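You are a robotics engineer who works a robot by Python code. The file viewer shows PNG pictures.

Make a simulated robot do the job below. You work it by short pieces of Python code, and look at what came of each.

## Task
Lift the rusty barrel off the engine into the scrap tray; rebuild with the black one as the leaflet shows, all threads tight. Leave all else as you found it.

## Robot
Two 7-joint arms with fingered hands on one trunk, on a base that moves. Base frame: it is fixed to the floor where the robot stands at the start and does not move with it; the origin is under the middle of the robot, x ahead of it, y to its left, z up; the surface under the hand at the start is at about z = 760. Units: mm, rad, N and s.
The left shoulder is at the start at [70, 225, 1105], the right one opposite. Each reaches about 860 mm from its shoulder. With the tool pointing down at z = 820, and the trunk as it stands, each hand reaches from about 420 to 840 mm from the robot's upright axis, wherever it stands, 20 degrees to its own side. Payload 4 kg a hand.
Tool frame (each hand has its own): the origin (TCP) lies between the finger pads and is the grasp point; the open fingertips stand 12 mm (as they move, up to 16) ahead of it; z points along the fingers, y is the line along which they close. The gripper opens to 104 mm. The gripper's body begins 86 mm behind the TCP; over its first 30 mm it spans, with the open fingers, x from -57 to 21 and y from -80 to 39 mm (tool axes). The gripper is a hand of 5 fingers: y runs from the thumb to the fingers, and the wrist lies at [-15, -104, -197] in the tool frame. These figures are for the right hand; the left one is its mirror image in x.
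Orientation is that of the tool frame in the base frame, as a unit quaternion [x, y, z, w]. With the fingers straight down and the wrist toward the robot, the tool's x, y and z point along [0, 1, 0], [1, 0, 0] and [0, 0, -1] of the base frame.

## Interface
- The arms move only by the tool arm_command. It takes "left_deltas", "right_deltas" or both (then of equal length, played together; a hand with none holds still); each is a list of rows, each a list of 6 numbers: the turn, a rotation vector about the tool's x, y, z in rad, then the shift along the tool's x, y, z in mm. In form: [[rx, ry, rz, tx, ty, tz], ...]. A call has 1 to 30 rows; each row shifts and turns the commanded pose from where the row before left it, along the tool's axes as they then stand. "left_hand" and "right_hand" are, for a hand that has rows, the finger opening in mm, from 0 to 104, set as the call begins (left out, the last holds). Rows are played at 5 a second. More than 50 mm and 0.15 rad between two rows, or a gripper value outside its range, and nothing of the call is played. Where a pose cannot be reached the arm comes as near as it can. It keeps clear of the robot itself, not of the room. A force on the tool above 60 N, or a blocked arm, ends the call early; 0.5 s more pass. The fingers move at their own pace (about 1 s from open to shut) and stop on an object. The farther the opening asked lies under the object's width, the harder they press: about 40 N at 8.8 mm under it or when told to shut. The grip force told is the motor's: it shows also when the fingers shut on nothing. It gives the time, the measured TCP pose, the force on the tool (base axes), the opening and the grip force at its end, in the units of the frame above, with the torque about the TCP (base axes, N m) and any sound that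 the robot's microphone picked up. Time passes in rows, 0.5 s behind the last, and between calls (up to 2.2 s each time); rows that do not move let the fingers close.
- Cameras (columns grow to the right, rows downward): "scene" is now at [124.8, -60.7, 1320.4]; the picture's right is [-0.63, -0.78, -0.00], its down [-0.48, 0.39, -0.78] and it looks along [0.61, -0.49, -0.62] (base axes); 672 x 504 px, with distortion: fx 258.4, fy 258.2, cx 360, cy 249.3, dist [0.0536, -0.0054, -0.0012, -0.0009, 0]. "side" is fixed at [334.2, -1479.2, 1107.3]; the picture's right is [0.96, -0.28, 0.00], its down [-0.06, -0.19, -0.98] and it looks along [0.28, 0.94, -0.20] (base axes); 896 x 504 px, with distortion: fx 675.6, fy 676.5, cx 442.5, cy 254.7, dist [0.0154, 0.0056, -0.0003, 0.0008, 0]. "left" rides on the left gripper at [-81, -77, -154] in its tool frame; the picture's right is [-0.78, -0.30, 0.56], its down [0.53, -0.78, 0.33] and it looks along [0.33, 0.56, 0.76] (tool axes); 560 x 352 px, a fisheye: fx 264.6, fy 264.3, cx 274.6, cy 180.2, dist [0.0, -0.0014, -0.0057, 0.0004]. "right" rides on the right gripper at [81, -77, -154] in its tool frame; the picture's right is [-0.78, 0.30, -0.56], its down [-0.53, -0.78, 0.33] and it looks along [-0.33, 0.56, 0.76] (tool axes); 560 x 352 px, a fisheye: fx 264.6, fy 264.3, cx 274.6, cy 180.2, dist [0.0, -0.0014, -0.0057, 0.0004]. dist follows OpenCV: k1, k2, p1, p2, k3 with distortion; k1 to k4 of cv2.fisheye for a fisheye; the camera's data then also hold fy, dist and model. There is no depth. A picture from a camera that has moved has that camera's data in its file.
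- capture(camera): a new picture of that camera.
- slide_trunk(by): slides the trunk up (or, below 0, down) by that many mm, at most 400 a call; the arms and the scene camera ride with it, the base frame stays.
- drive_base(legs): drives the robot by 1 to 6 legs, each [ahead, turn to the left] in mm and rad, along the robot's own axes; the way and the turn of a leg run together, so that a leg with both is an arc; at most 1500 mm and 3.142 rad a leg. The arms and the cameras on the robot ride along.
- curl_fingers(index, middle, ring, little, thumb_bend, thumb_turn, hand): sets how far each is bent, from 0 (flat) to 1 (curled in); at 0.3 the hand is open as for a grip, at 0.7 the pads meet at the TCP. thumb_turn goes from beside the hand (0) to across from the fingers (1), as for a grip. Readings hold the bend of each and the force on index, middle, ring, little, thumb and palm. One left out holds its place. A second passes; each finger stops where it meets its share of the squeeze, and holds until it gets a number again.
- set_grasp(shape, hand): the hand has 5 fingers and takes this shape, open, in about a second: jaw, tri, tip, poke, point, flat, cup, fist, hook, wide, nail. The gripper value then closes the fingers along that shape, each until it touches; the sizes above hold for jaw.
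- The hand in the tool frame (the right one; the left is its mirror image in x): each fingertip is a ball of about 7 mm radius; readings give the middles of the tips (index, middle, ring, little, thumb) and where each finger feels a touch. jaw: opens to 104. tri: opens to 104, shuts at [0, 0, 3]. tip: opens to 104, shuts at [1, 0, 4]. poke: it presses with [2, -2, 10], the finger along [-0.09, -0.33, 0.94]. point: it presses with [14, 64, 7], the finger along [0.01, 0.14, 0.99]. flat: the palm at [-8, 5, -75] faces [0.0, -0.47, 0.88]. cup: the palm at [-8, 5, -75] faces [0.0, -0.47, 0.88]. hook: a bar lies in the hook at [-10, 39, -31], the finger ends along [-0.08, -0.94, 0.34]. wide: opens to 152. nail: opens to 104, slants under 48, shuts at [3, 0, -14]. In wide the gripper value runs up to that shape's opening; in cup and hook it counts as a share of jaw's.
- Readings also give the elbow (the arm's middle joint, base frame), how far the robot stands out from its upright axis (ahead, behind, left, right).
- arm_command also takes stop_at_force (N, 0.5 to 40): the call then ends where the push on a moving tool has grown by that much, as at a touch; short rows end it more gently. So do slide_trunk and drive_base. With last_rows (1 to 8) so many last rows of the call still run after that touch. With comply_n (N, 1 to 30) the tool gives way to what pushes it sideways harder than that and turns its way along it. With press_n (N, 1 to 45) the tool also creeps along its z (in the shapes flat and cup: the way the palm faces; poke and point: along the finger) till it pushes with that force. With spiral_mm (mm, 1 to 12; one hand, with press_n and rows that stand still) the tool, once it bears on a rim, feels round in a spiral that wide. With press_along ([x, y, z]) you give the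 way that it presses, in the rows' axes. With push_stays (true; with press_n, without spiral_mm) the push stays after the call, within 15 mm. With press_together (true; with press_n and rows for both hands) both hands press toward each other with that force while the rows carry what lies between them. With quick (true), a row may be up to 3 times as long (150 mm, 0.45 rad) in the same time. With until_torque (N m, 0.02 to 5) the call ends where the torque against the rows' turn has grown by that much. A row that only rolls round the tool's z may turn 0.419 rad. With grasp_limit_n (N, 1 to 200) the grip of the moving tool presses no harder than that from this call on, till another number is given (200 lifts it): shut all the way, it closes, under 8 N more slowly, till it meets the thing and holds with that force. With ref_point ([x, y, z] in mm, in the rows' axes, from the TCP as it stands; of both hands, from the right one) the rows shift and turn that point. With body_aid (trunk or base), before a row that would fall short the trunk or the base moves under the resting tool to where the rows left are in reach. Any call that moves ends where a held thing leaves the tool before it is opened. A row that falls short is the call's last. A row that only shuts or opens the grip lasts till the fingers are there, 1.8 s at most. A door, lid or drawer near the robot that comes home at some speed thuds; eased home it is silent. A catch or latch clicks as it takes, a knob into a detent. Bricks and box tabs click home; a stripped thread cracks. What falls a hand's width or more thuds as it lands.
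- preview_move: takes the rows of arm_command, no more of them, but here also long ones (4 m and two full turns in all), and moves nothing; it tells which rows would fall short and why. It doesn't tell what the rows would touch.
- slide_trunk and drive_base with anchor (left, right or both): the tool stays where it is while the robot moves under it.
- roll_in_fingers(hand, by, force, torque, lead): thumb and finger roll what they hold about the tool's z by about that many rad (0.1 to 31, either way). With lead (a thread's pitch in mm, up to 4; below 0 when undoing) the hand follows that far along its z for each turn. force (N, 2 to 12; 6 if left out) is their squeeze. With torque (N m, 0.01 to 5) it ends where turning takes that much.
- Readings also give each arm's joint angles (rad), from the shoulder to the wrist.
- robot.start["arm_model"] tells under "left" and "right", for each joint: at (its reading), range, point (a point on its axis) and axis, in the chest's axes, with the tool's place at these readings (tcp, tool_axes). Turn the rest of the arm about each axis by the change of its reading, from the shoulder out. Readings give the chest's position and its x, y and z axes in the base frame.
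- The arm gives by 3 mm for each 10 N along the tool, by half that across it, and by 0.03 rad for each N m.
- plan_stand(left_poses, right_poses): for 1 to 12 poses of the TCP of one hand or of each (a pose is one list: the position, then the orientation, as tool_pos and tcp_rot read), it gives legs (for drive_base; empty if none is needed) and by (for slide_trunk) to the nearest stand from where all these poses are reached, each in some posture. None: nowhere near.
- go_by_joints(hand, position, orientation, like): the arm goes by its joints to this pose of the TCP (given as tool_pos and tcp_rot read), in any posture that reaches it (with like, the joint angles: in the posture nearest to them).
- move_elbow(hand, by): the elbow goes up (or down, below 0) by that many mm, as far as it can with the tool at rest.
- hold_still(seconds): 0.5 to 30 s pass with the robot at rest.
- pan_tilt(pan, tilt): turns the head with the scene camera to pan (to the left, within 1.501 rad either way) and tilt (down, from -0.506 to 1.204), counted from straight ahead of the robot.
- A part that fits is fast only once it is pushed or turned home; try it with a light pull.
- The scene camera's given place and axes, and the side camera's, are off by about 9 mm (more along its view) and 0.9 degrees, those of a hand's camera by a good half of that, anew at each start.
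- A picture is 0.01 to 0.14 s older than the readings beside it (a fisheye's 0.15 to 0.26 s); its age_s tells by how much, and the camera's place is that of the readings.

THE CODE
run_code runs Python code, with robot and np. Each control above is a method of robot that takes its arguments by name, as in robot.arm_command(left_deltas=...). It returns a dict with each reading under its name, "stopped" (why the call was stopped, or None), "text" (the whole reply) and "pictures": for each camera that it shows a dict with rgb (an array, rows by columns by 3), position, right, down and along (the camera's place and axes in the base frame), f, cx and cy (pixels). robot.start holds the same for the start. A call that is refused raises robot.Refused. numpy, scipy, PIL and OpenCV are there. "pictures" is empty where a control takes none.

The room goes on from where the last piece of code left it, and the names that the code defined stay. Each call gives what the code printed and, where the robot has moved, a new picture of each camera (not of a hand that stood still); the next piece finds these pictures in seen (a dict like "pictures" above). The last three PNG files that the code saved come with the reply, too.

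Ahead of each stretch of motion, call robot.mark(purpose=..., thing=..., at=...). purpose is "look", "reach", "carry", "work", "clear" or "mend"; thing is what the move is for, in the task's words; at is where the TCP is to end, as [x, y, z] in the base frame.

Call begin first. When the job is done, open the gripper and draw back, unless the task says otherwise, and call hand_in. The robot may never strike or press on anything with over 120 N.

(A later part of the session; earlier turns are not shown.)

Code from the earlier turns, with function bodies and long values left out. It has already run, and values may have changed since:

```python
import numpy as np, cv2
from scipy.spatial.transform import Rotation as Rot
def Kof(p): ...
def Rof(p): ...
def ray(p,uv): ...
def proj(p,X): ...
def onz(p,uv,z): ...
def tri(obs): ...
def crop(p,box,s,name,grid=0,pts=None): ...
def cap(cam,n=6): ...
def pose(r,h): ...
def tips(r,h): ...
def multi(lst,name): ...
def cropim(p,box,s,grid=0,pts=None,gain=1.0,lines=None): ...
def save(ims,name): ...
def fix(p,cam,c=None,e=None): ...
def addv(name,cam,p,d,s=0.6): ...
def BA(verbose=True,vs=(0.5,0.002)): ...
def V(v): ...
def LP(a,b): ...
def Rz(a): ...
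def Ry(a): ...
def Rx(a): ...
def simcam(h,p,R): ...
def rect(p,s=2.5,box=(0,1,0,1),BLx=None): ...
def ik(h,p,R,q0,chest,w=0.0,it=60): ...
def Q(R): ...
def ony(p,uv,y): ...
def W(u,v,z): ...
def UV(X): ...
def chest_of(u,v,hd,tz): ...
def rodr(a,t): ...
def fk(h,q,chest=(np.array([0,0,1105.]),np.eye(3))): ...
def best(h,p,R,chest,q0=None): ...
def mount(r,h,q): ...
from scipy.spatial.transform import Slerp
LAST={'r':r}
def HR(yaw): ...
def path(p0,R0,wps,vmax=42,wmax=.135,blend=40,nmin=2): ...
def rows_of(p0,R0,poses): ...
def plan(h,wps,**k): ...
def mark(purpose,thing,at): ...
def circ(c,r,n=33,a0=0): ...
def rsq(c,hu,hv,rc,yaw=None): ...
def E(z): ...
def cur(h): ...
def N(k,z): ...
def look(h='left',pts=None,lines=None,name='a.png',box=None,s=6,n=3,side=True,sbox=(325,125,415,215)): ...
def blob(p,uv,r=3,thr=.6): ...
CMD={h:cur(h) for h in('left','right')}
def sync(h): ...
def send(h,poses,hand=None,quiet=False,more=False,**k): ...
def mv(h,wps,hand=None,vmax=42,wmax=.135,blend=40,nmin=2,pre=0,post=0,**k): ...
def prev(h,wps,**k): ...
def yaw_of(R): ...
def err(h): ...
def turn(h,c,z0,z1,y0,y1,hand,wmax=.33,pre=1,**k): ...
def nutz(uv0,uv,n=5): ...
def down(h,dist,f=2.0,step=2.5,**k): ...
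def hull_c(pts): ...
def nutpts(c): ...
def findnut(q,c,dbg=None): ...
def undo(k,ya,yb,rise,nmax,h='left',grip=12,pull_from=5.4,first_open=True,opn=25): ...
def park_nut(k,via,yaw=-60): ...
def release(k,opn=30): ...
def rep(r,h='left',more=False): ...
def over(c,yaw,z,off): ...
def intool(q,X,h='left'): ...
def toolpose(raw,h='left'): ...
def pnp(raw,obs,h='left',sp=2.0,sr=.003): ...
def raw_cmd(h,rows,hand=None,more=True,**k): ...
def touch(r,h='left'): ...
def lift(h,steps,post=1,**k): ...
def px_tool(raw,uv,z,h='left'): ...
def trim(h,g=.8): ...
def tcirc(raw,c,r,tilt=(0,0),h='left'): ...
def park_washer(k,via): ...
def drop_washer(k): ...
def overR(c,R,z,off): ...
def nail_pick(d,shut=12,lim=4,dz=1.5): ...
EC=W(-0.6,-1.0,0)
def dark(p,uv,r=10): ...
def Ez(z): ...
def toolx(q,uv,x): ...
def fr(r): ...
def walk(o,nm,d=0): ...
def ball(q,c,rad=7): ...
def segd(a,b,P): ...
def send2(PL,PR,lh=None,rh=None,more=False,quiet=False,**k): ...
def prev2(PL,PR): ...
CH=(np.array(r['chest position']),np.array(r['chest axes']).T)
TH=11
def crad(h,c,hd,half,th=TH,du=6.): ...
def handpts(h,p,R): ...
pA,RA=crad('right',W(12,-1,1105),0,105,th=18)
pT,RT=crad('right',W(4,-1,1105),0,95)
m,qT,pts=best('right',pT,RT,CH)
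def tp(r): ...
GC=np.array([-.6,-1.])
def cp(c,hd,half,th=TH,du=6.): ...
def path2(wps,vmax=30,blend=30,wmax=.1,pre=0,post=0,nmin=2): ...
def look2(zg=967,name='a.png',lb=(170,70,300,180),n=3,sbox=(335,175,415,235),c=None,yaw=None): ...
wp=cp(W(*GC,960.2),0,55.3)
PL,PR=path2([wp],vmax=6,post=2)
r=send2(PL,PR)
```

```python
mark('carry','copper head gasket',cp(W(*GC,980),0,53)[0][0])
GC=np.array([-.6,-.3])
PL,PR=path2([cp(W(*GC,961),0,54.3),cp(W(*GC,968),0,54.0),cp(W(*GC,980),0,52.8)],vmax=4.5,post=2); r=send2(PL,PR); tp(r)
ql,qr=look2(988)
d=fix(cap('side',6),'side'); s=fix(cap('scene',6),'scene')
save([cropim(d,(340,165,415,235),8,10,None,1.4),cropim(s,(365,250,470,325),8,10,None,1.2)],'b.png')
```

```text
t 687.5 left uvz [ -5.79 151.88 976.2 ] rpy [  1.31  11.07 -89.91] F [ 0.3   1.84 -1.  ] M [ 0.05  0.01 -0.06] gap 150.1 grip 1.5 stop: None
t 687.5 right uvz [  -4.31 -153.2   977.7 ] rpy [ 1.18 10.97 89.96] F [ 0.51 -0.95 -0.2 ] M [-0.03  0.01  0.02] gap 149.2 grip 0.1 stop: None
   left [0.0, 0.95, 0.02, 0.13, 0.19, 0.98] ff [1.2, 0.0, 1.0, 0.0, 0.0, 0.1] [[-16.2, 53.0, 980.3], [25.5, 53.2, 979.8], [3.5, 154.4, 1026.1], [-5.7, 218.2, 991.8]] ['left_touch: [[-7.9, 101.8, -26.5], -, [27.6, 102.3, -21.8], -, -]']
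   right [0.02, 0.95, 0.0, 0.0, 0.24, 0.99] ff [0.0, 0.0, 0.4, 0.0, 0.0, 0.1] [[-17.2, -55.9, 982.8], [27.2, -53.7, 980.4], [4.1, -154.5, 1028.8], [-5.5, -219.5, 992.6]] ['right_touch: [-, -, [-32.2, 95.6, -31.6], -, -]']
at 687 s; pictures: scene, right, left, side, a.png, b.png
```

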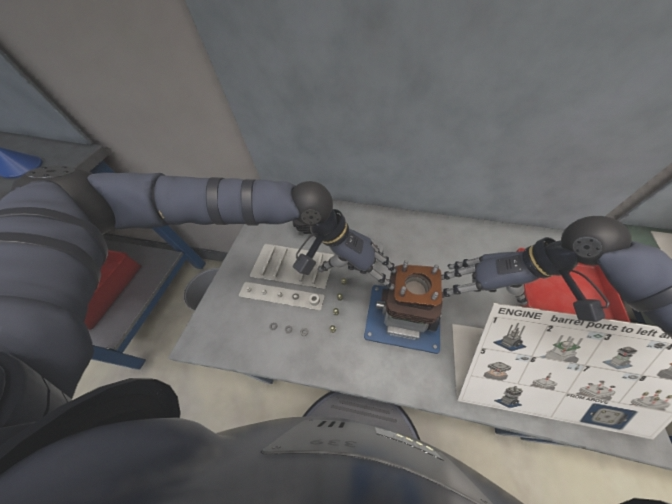

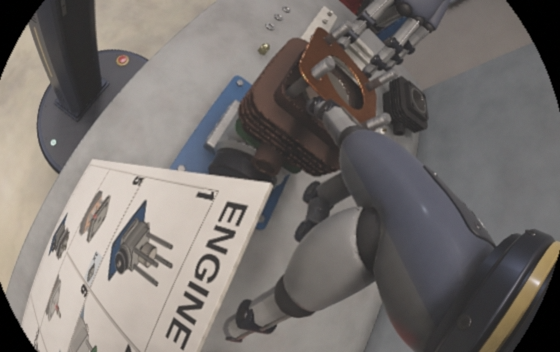

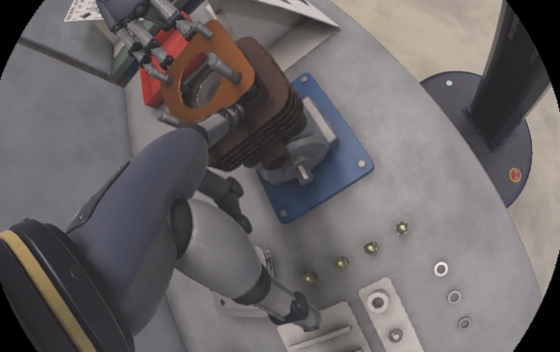

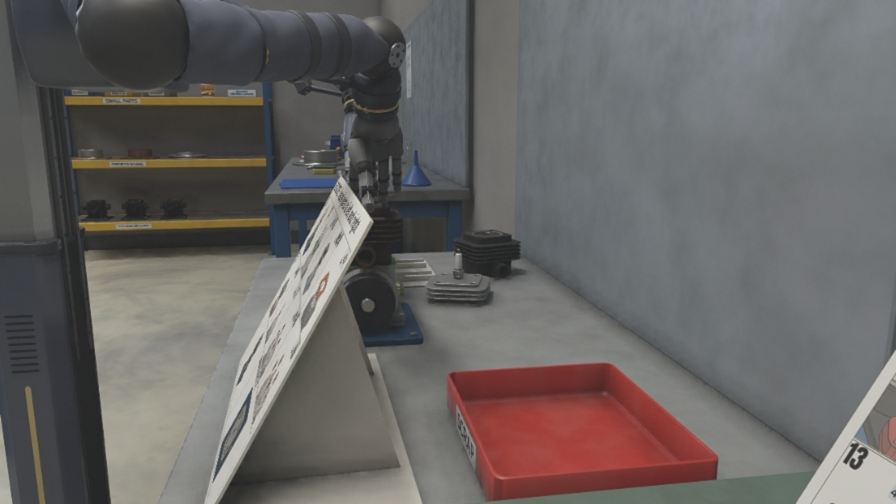

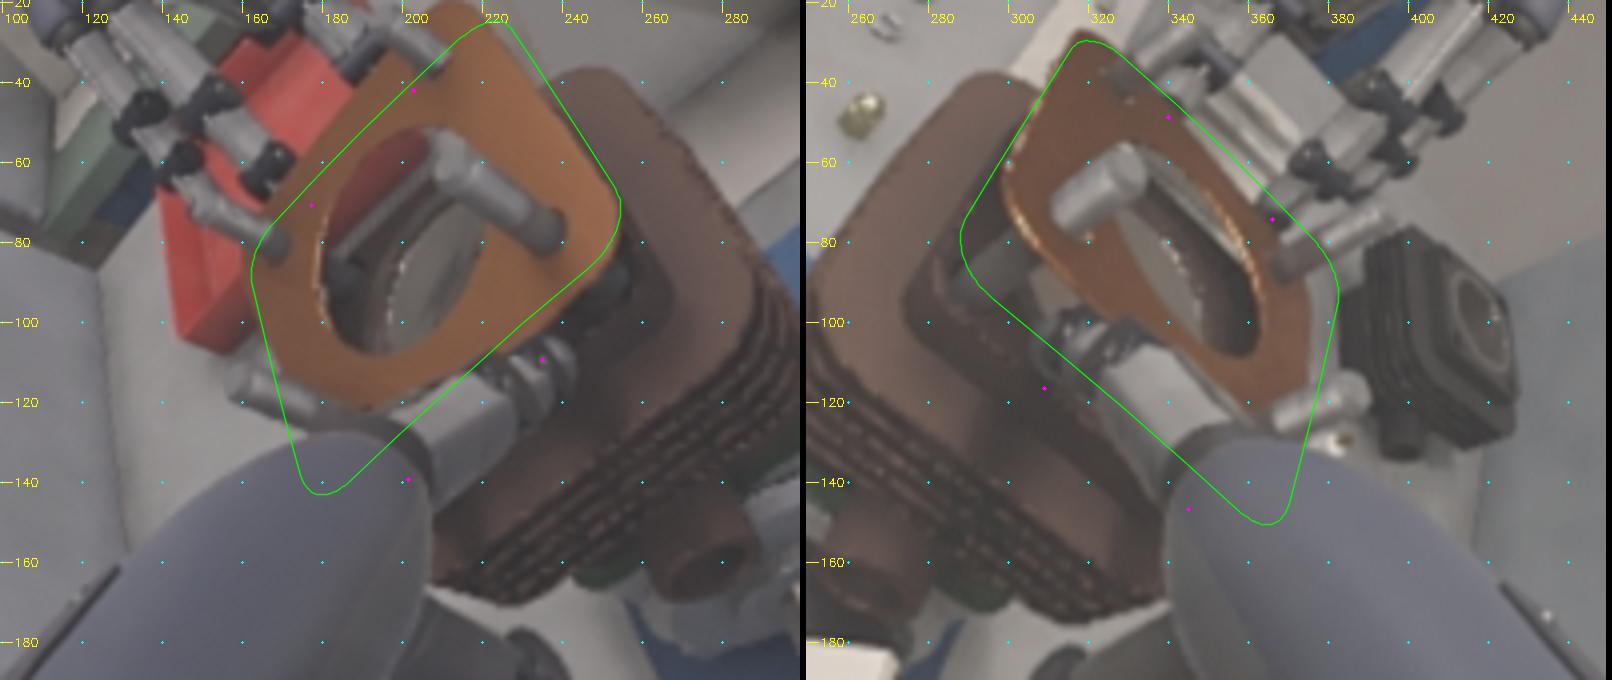

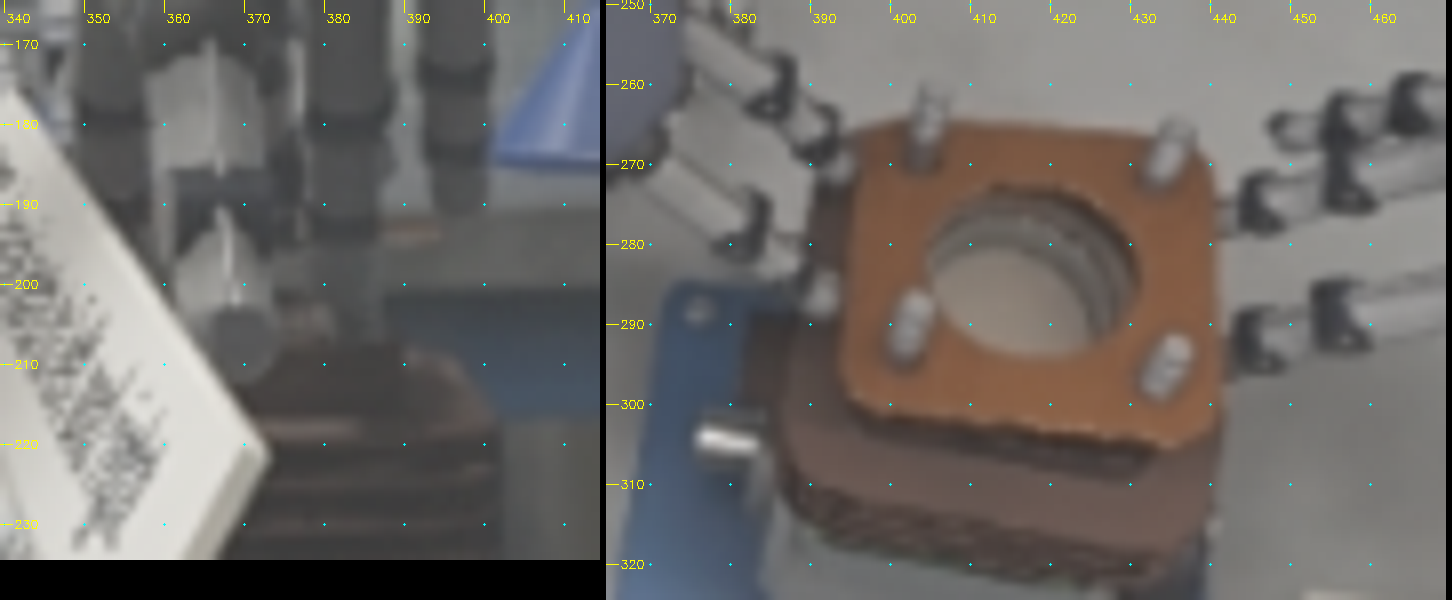

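```python
p,R=CMD['right']; CMD['right']=(p+W(0,-1.3,1.2)-W(0,0,0),R); p,R=CMD['left']; CMD['left']=(p+[0,0,.3],R)
GC=np.array([-.6,-1.6])
mark('mend','copper head gasket',cp(W(*GC,958.6),0,52.5)[0][0])
PL,PR=path2([cp(W(*GC,966),0,54.2),cp(W(*GC,958.6),0,54.5)],vmax=6,post=1); r=send2(PL,PR); tp(r)
PL,PR=path2([cp(W(*GC,958.8),0,52.0)],vmax=2,post=1); r=send2(PL,PR); tp(r)
ql,qr=look2(969)
s=fix(cap('scene',6),'scene'); save([cropim(s,(365,250,470,325),10,10,None,1.2)],'b.png')
```

```text
t 689.4 left uvz [ -5.03 152.26 954.8 ] rpy [  1.31  11.07 -89.91] F [0.61 0.87 0.  ] M [ 0.02 -0.03 -0.02] gap 151.5 grip 0.4 stop: None
t 689.4 right uvz [  -4.26 -155.41  955.6 ] rpy [ 1.18 11.08 89.97] F [ 0.5   0.05 -0.4 ] M [-0.06 -0.03  0.  ] gap 151.0 grip 0.1 stop: None
   left [0.0, 0.95, 0.01, 0.13, 0.19, 0.98] ff [0.5, 0.0, 0.0, 0.0, 0.0, 0.0] [[-16.7, 52.1, 960.6], [28.0, 53.7, 958.5], [4.3, 154.7, 1004.7], [-4.9, 218.6, 970.4]] ['left_touch: [[-11.6, 98.9, -32.4], -, -, -, -]']
   right [0.0, 0.95, 0.01, 0.0, 0.21, 0.99] ff [0.3, 0.0, 0.1, 0.0, 0.1, 0.0] [[-15.6, -56.9, 960.4], [27.5, -57.5, 959.5], [4.2, -156.6, 1006.7], [-5.4, -221.7, 970.6]] ['right_touch: [[12.4, 98.8, -30.9], -, -, -, -]']
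t 690.5 left uvz [ -3.2  149.35 955.  ] rpy [  1.31  11.07 -89.91] F [ 0.16  2.23 -0.9 ] M [0.02 0.03 0.04] gap 151.3 grip 0.8 stop: None
t 690.5 right uvz [  -3.59 -153.32  953.9 ] rpy [ 1.18 11.08 89.97] F [-0.4  -3.67 -0.5 ] M [ 0.01 -0.01  0.05] gap 149.9 grip 0.0 stop: None
   left [0.0, 0.95, 0.0, 0.13, 0.19, 0.98] ff [1.2, 0.1, 0.0, 0.1, 0.1, 0.0] [[-14.9, 49.1, 960.8], [29.3, 49.9, 959.4], [6.1, 151.8, 1004.9], [-3.1, 215.7, 970.6]] ['left_touch: [[-10.0, 98.3, -30.0], -, -, -, -]']
   right [0.01, 0.95, 0.01, 0.0, 0.21, 0.99] ff [0.0, 0.0, 0.1, 0.0, 0.0, 0.1] [[-14.3, -55.7, 959.5], [29.9, -54.2, 956.5], [4.9, -154.5, 1005.0], [-4.8, -219.6, 968.9]] []
at 691 s; pictures: scene, right, left, side, a.png, b.png
```

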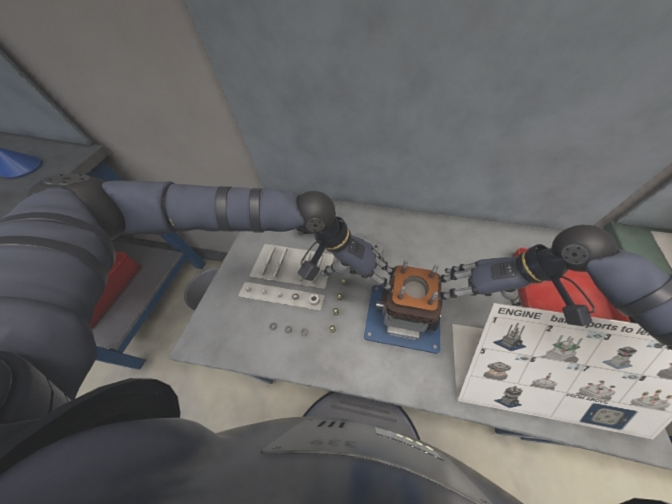

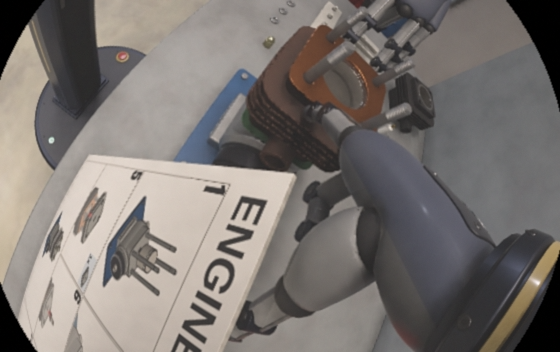

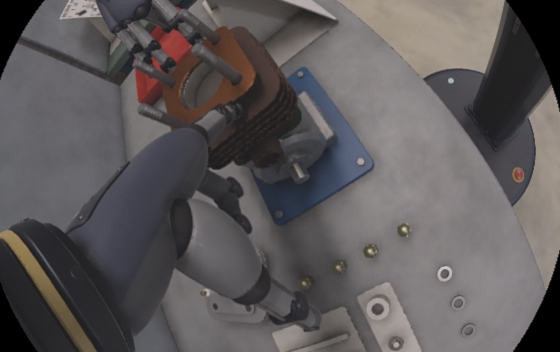

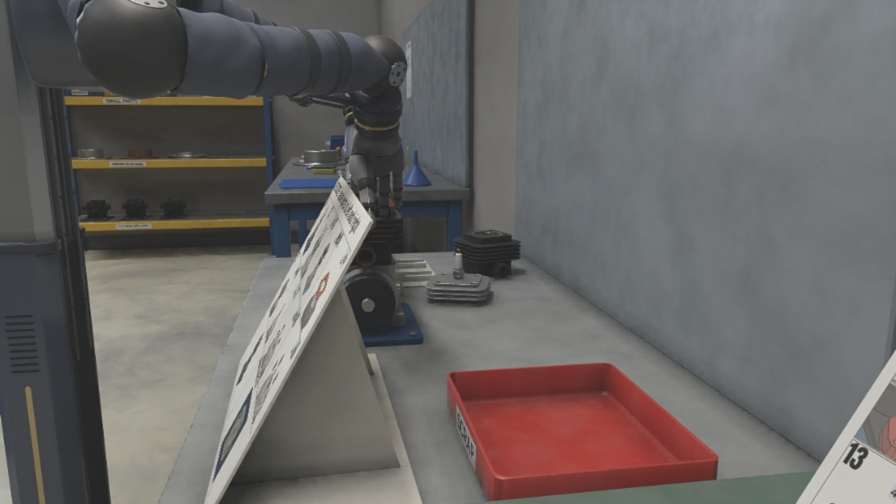

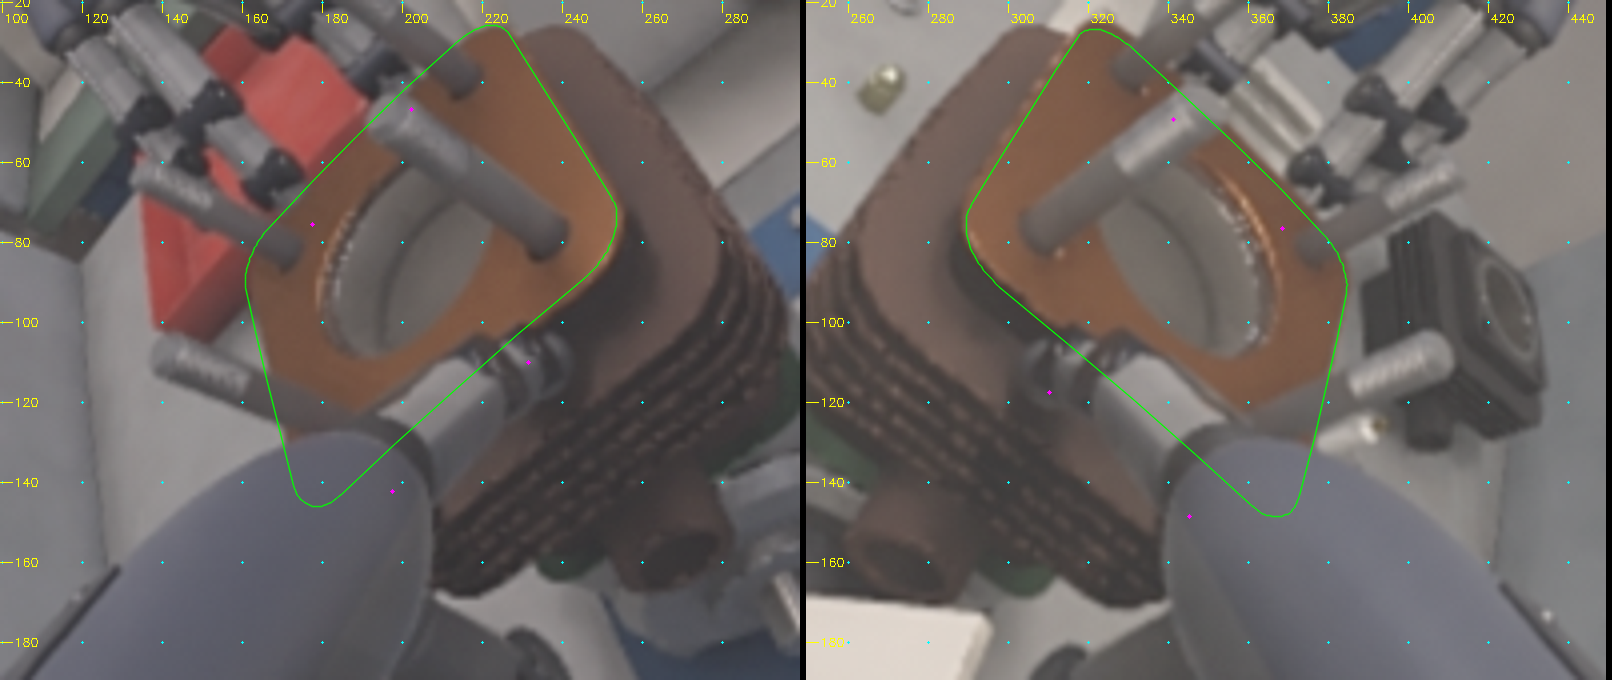

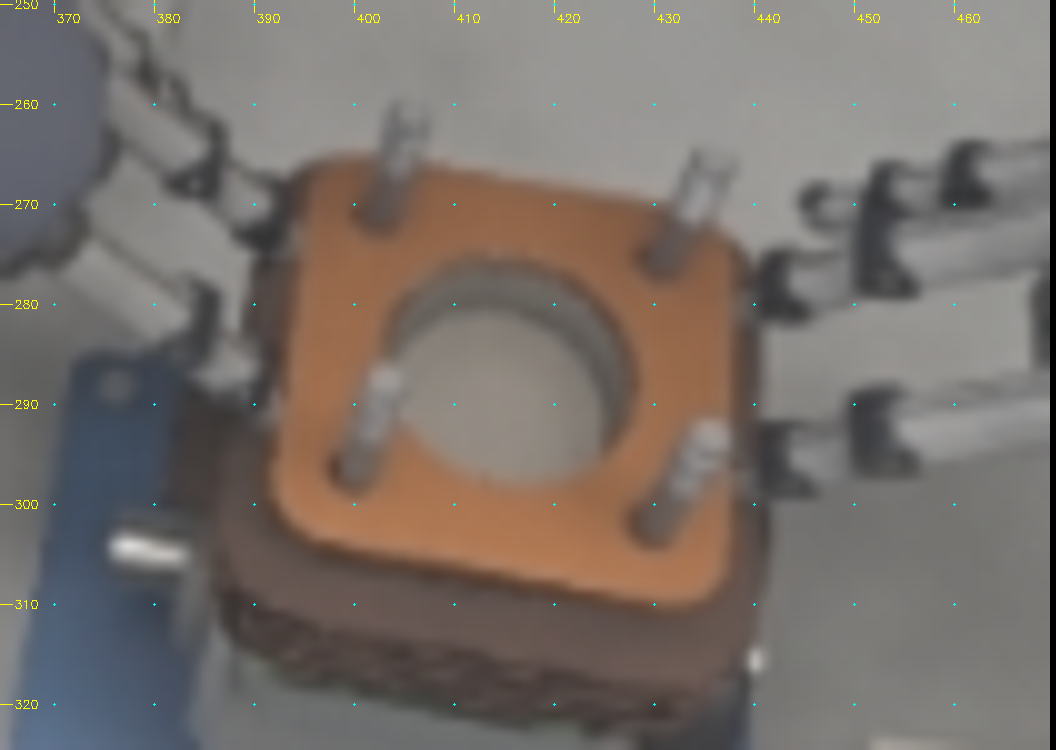

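```python
GC=np.array([-.6,-1.3])
mark('carry','copper head gasket',cp(W(*GC,982),0,52.5)[0][0])
PL,PR=path2([cp(W(*GC,964),0,52.6),cp(W(*GC,982),0,52.4)],vmax=5,post=2); r=send2(PL,PR); tp(r)
ql,qr=look2(992)
s=fix(cap('scene',6),'scene'); d=fix(cap('side',6),'side'); L=rsq(np.r_[EC[:2],992],49.7,49.7,13)
save([cropim(s,(365,245,470,325),9,10,None,1.2,[proj(s,L)]),cropim(d,(340,165,415,235),8,10,None,1.4)],'b.png')
```

```text
t 693.0 left uvz [ -5.37 148.   978.  ] rpy [  1.31  11.3  -90.02] F [-0.55  1.35 -0.6 ] M [ 0.05 -0.01 -0.06] gap 151.4 grip 0.9 stop: None
t 693.0 right uvz [  -4.46 -150.9   978.1 ] rpy [ 1.29 11.08 89.86] F [-1.15 -1.43 -0.9 ] M [-0.02  0.03 -0.07] gap 149.4 grip 1.3 stop: None
   left [0.0, 0.95, 0.0, 0.13, 0.19, 0.98] ff [1.3, 0.0, 0.1, 0.0, 0.0, 0.1] [[-15.2, 48.8, 983.6], [27.0, 48.5, 982.0], [4.0, 150.3, 1027.9], [-5.1, 214.3, 993.9]] ['left_touch: [[-9.7, 95.8, -35.7], -, -, -, -]']
   right [0.01, 0.95, 0.01, 0.0, 0.21, 0.99] ff [0.5, 0.0, 1.7, 0.0, 0.0, 0.0] [[-16.1, -53.2, 982.0], [28.9, -50.5, 983.0], [4.1, -152.1, 1029.2], [-5.8, -217.1, 993.1]] ['right_touch: [[11.7, 96.6, -32.9], -, [-32.8, 95.9, -34.7], -, -]']
at 693 s; pictures: scene, right, left, side, a.png, b.png
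```

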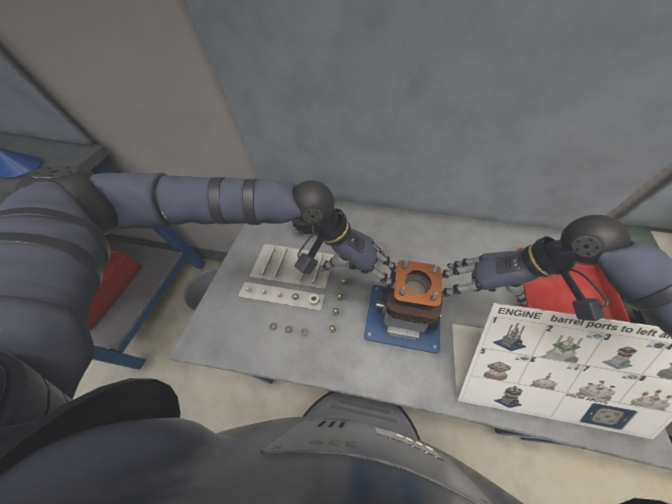

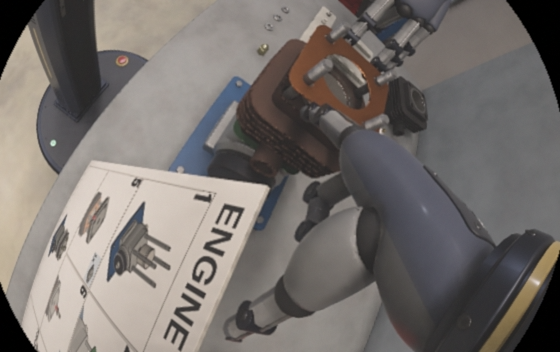

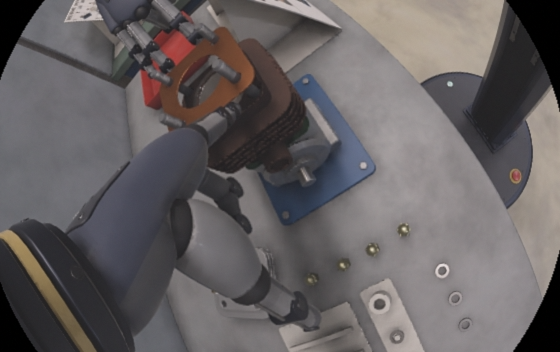

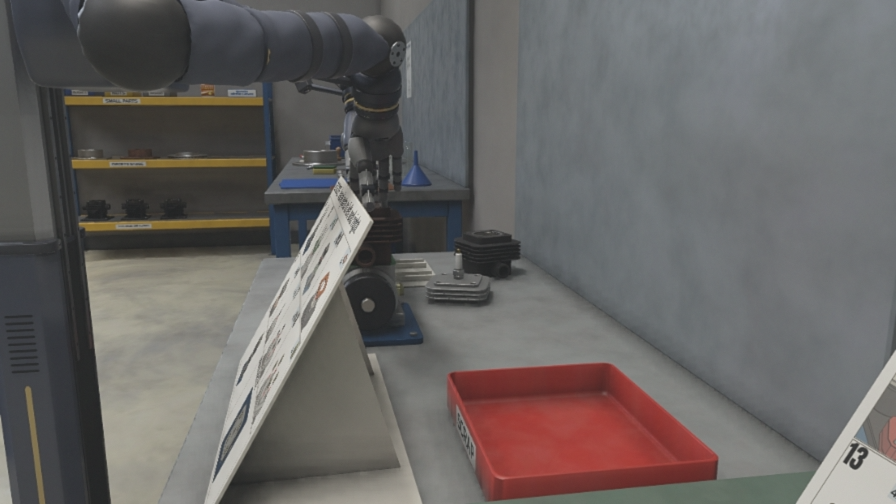

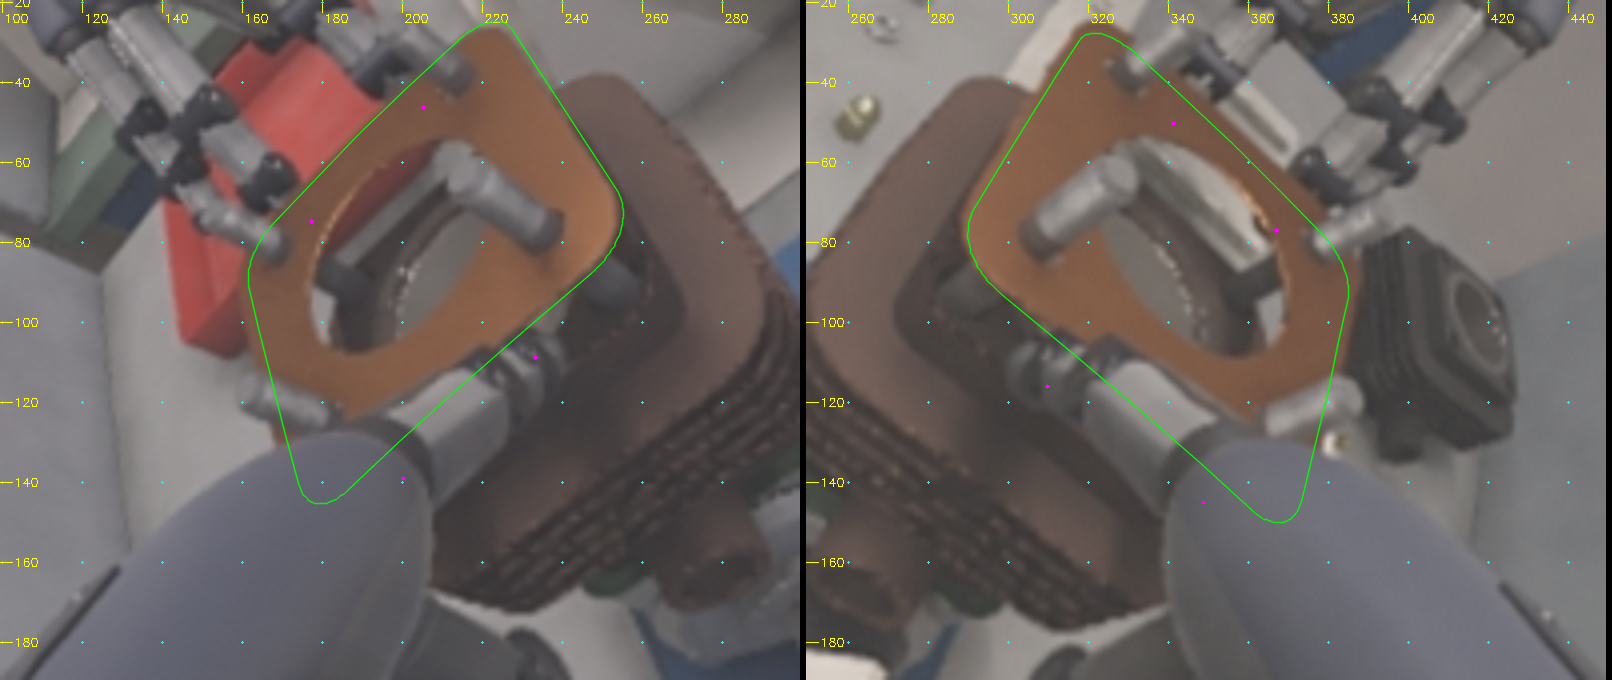

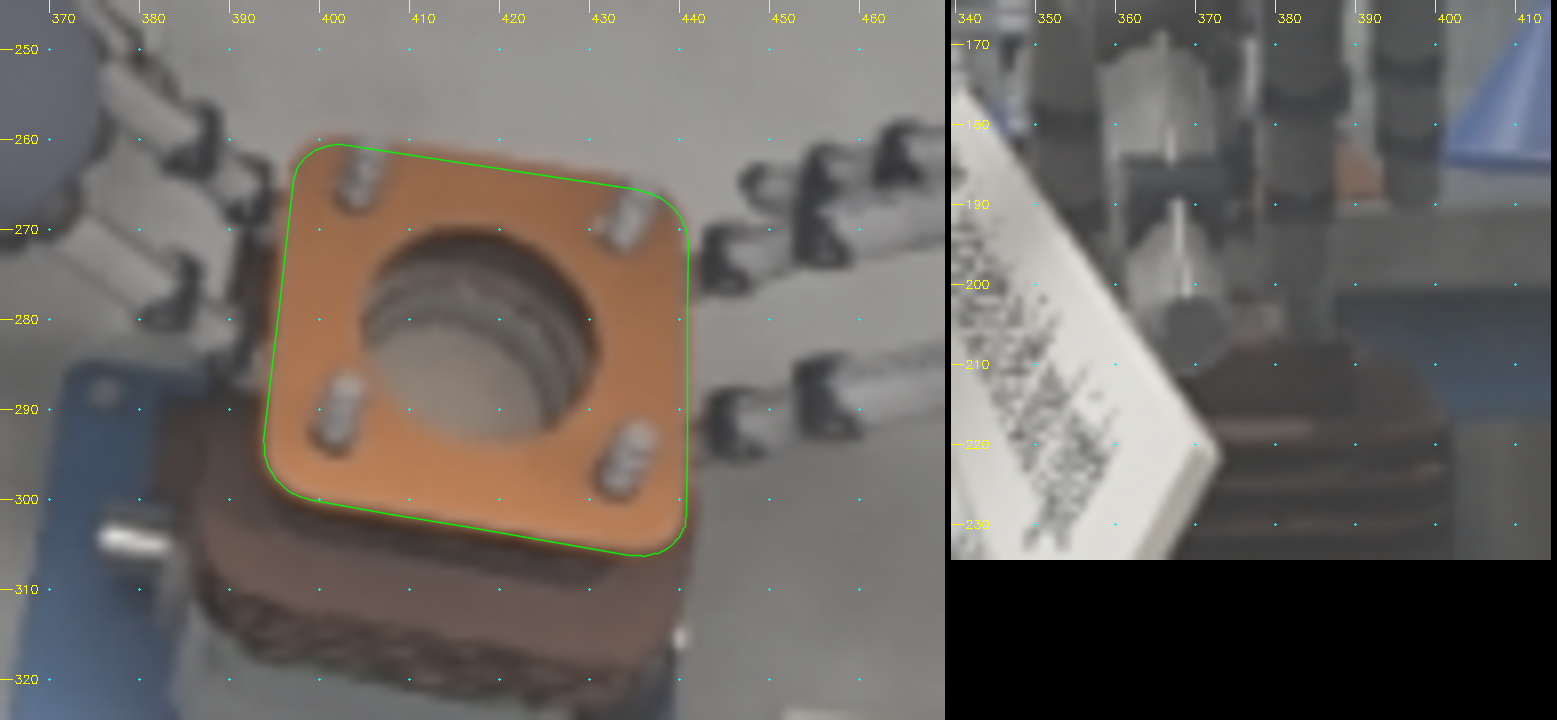

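```python
GC=np.array([-.2,-.8])
mark('carry','copper head gasket',cp(W(*GC,1055),0,52.6)[0][0])
PL,PR=path2([cp(W(*GC,1055),0,52.6)],vmax=8,post=1); prev2(PL,PR); r=send2(PL,PR,more=True); tp(r)
ql,qr=look2(1066)
s=fix(cap('scene',6),'scene'); L=rsq(np.r_[EC[:2],1066],49.7,49.7,13)
save([cropim(s,(365,220,480,325),9,10,None,1.2,[proj(s,L)])],'b.png')
print(UV(onz(s,(105,148),800)),UV(onz(s,(105,148),900)),UV(onz(s,(171,358),760)),UV(onz(s,(240,232),760)))
```

```text
13 every row is in reach
left fingertips at the last pose, as now bent (base frame): [[511.0, -340.0, 1057.0], [541.0, -240.0, 1102.0], [553.0, -344.0, 1055.0], [575.0, -318.0, 1065.0], [539.0, -175.0, 1066.0]]
right fingertips at the last pose, as now bent (base frame): [[498.0, -443.0, 1056.0], [508.0, -544.0, 1103.0], [543.0, -446.0, 1057.0], [562.0, -465.0, 1073.0], [492.0, -607.0, 1067.0]]
t 696.9 left uvz [  -5.11  151.15 1052.9 ] rpy [  1.33  11.3  -89.9 ] F [ 0.29  1.04 -1.2 ] M [ 0.04  0.   -0.03] gap 148.8 grip 0.7 stop: None
    ff [1.1, 0.0, 0.4, 0.0, 0.0, 0.1] tips [-12.3, 94.0, -23.3] [0.1, -68.1, -2.5] q [1.358, 0.771, -1.518, 2.075, 1.511, -1.129, -0.286] elbow [ -87.7   509.25 1272.2 ] chest z 1325.6 ['f: [3.142, -2.793]', 'of: [1.92, -2.793]']
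t 696.9 right uvz [  -2.69 -151.41 1052.4 ] rpy [ 1.18 10.97 89.96] F [ 1.4  -1.76 -0.9 ] M [-0.01  0.02 -0.02] gap 149.5 grip 0.3 stop: None
    ff [0.8, 0.0, 0.6, 0.0, 0.0, 0.1] tips [11.7, 95.2, -24.5] [0.4, -67.0, -1.1] q [0.747, 1.009, -0.764, 2.063, 1.541, -1.47, -0.717] elbow [-207.75 -430.1  1197.8 ] chest z 1325.6 ['f: [3.142, -2.793]', 'of: [1.92, -2.793]']
   left [0.02, 0.95, 0.02, 0.13, 0.19, 0.98] ff [1.1, 0.0, 0.4, 0.0, 0.0, 0.1] [[-17.5, 54.4, 1057.2], [29.0, 53.5, 1054.4], [4.2, 153.4, 1102.8], [-5.0, 217.4, 1068.8]] ['left_touch: [[-11.7, 98.4, -29.2], -, [33.3, 98.6, -28.1], -, -]']
   right [0.01, 0.95, 0.01, 0.0, 0.21, 0.99] ff [0.8, 0.0, 0.6, 0.0, 0.0, 0.1] [[-14.2, -53.3, 1058.2], [30.9, -53.0, 1056.3], [5.8, -152.7, 1103.5], [-3.3, -217.0, 1066.3]] ['right_touch: [[10.8, 95.5, -34.5], -, [-33.1, 94.8, -33.3], -, -]']
[ 486.95 1278.74  800.  ] [ 379.56 1110.23  900.  ] [-216.43  595.59  760.  ] [207.65 601.24 760.  ]
at 699 s; pictures: scene, right, left, side, a.png, b.png
```

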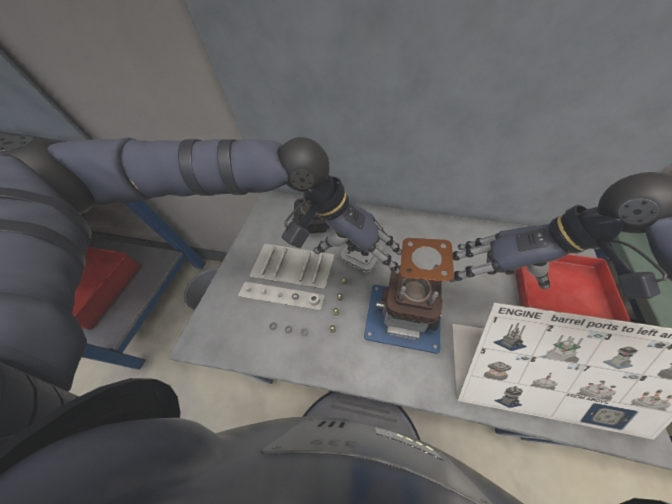

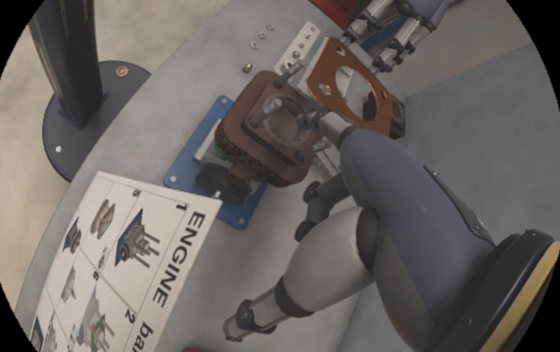

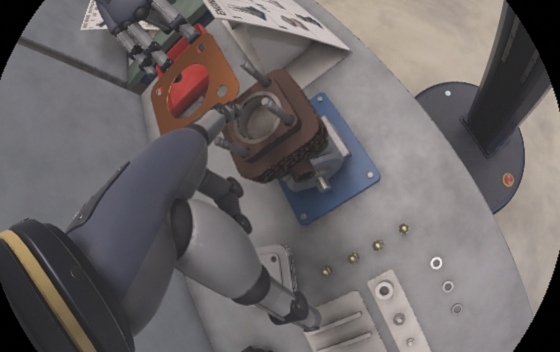

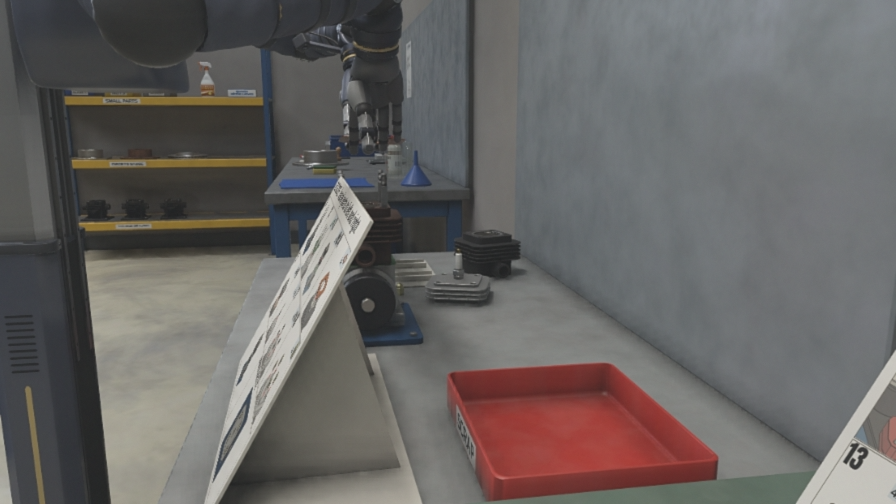

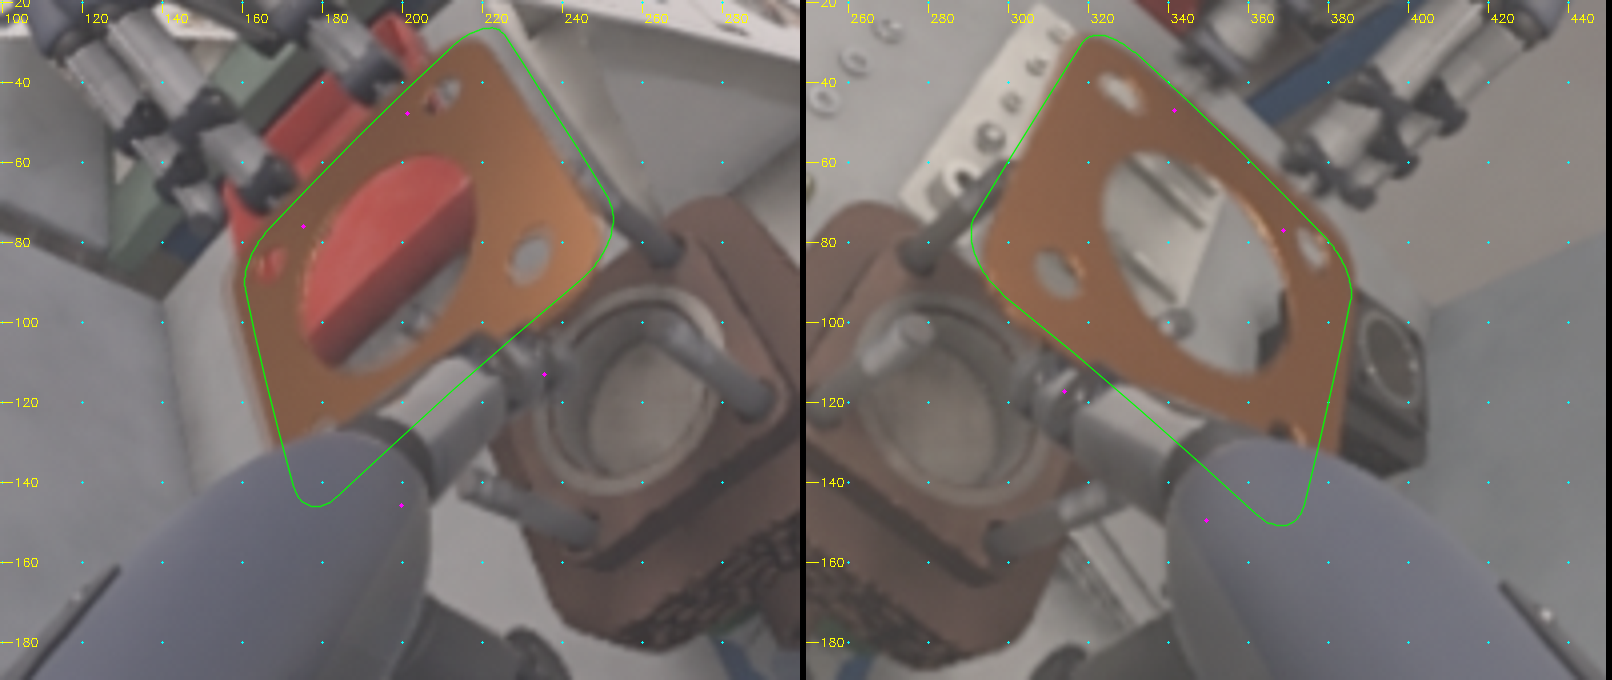

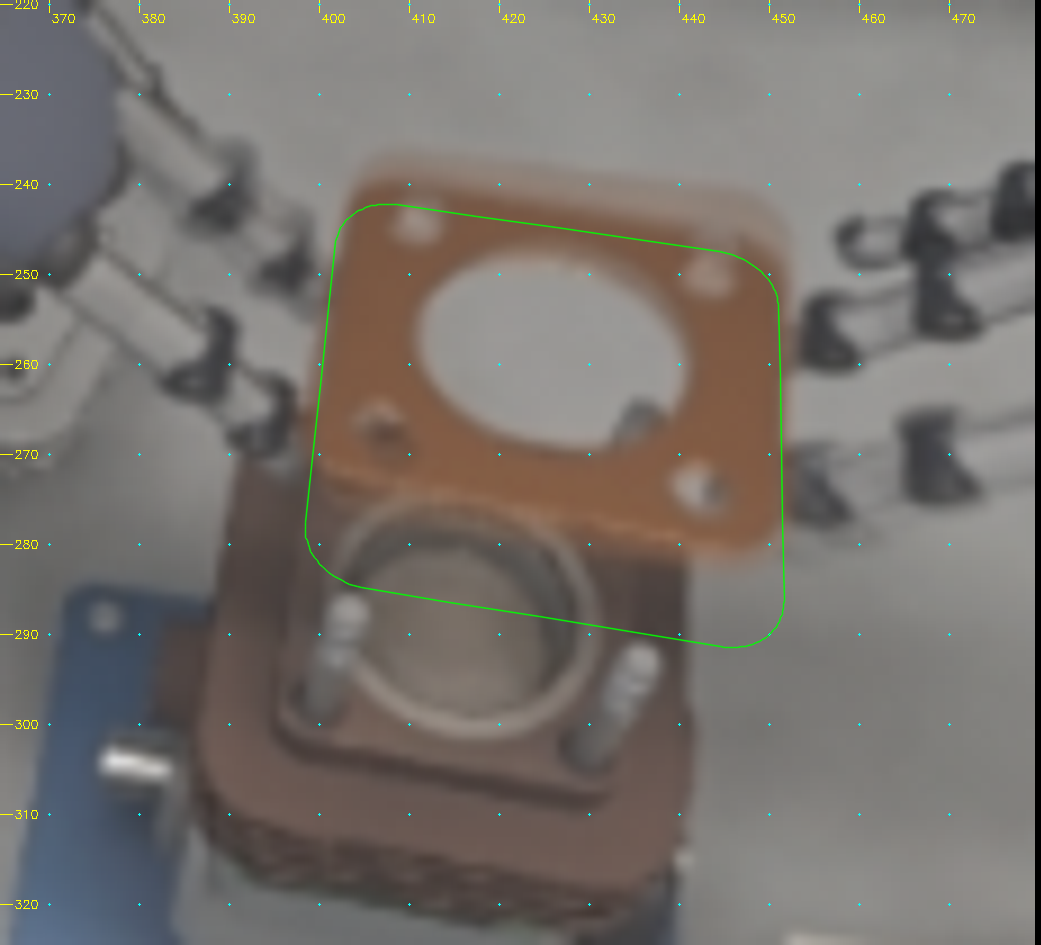

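```python
S0={k:fix(v,k) for k,v in seen.items()}
print({k:(v.get('age_s'),v.get('time_s')) for k,v in seen.items()})
r=LAST['r']; T=np.vstack([tips(r,'left')[[0,2]],tips(r,'right')[[0,2]]])
save([cropim(S0['left'],(120,10,290,160),5,10,proj(S0['left'],T),1.3),cropim(S0['right'],(260,10,430,160),5,10,proj(S0['right'],T),1.3)],'a.png')
save([cropim(S0['scene'],(380,220,480,310),9,10,proj(S0['scene'],T),1.2),cropim(S0['side'],(335,130,415,215),8,10,proj(S0['side'],T),1.4)],'b.png')
```

```text
{'scene': (0.035, None), 'right': (0.226, None), 'left': (0.208, None), 'side': (0.031, None)}
at 699 s; pictures: a.png, b.png
```

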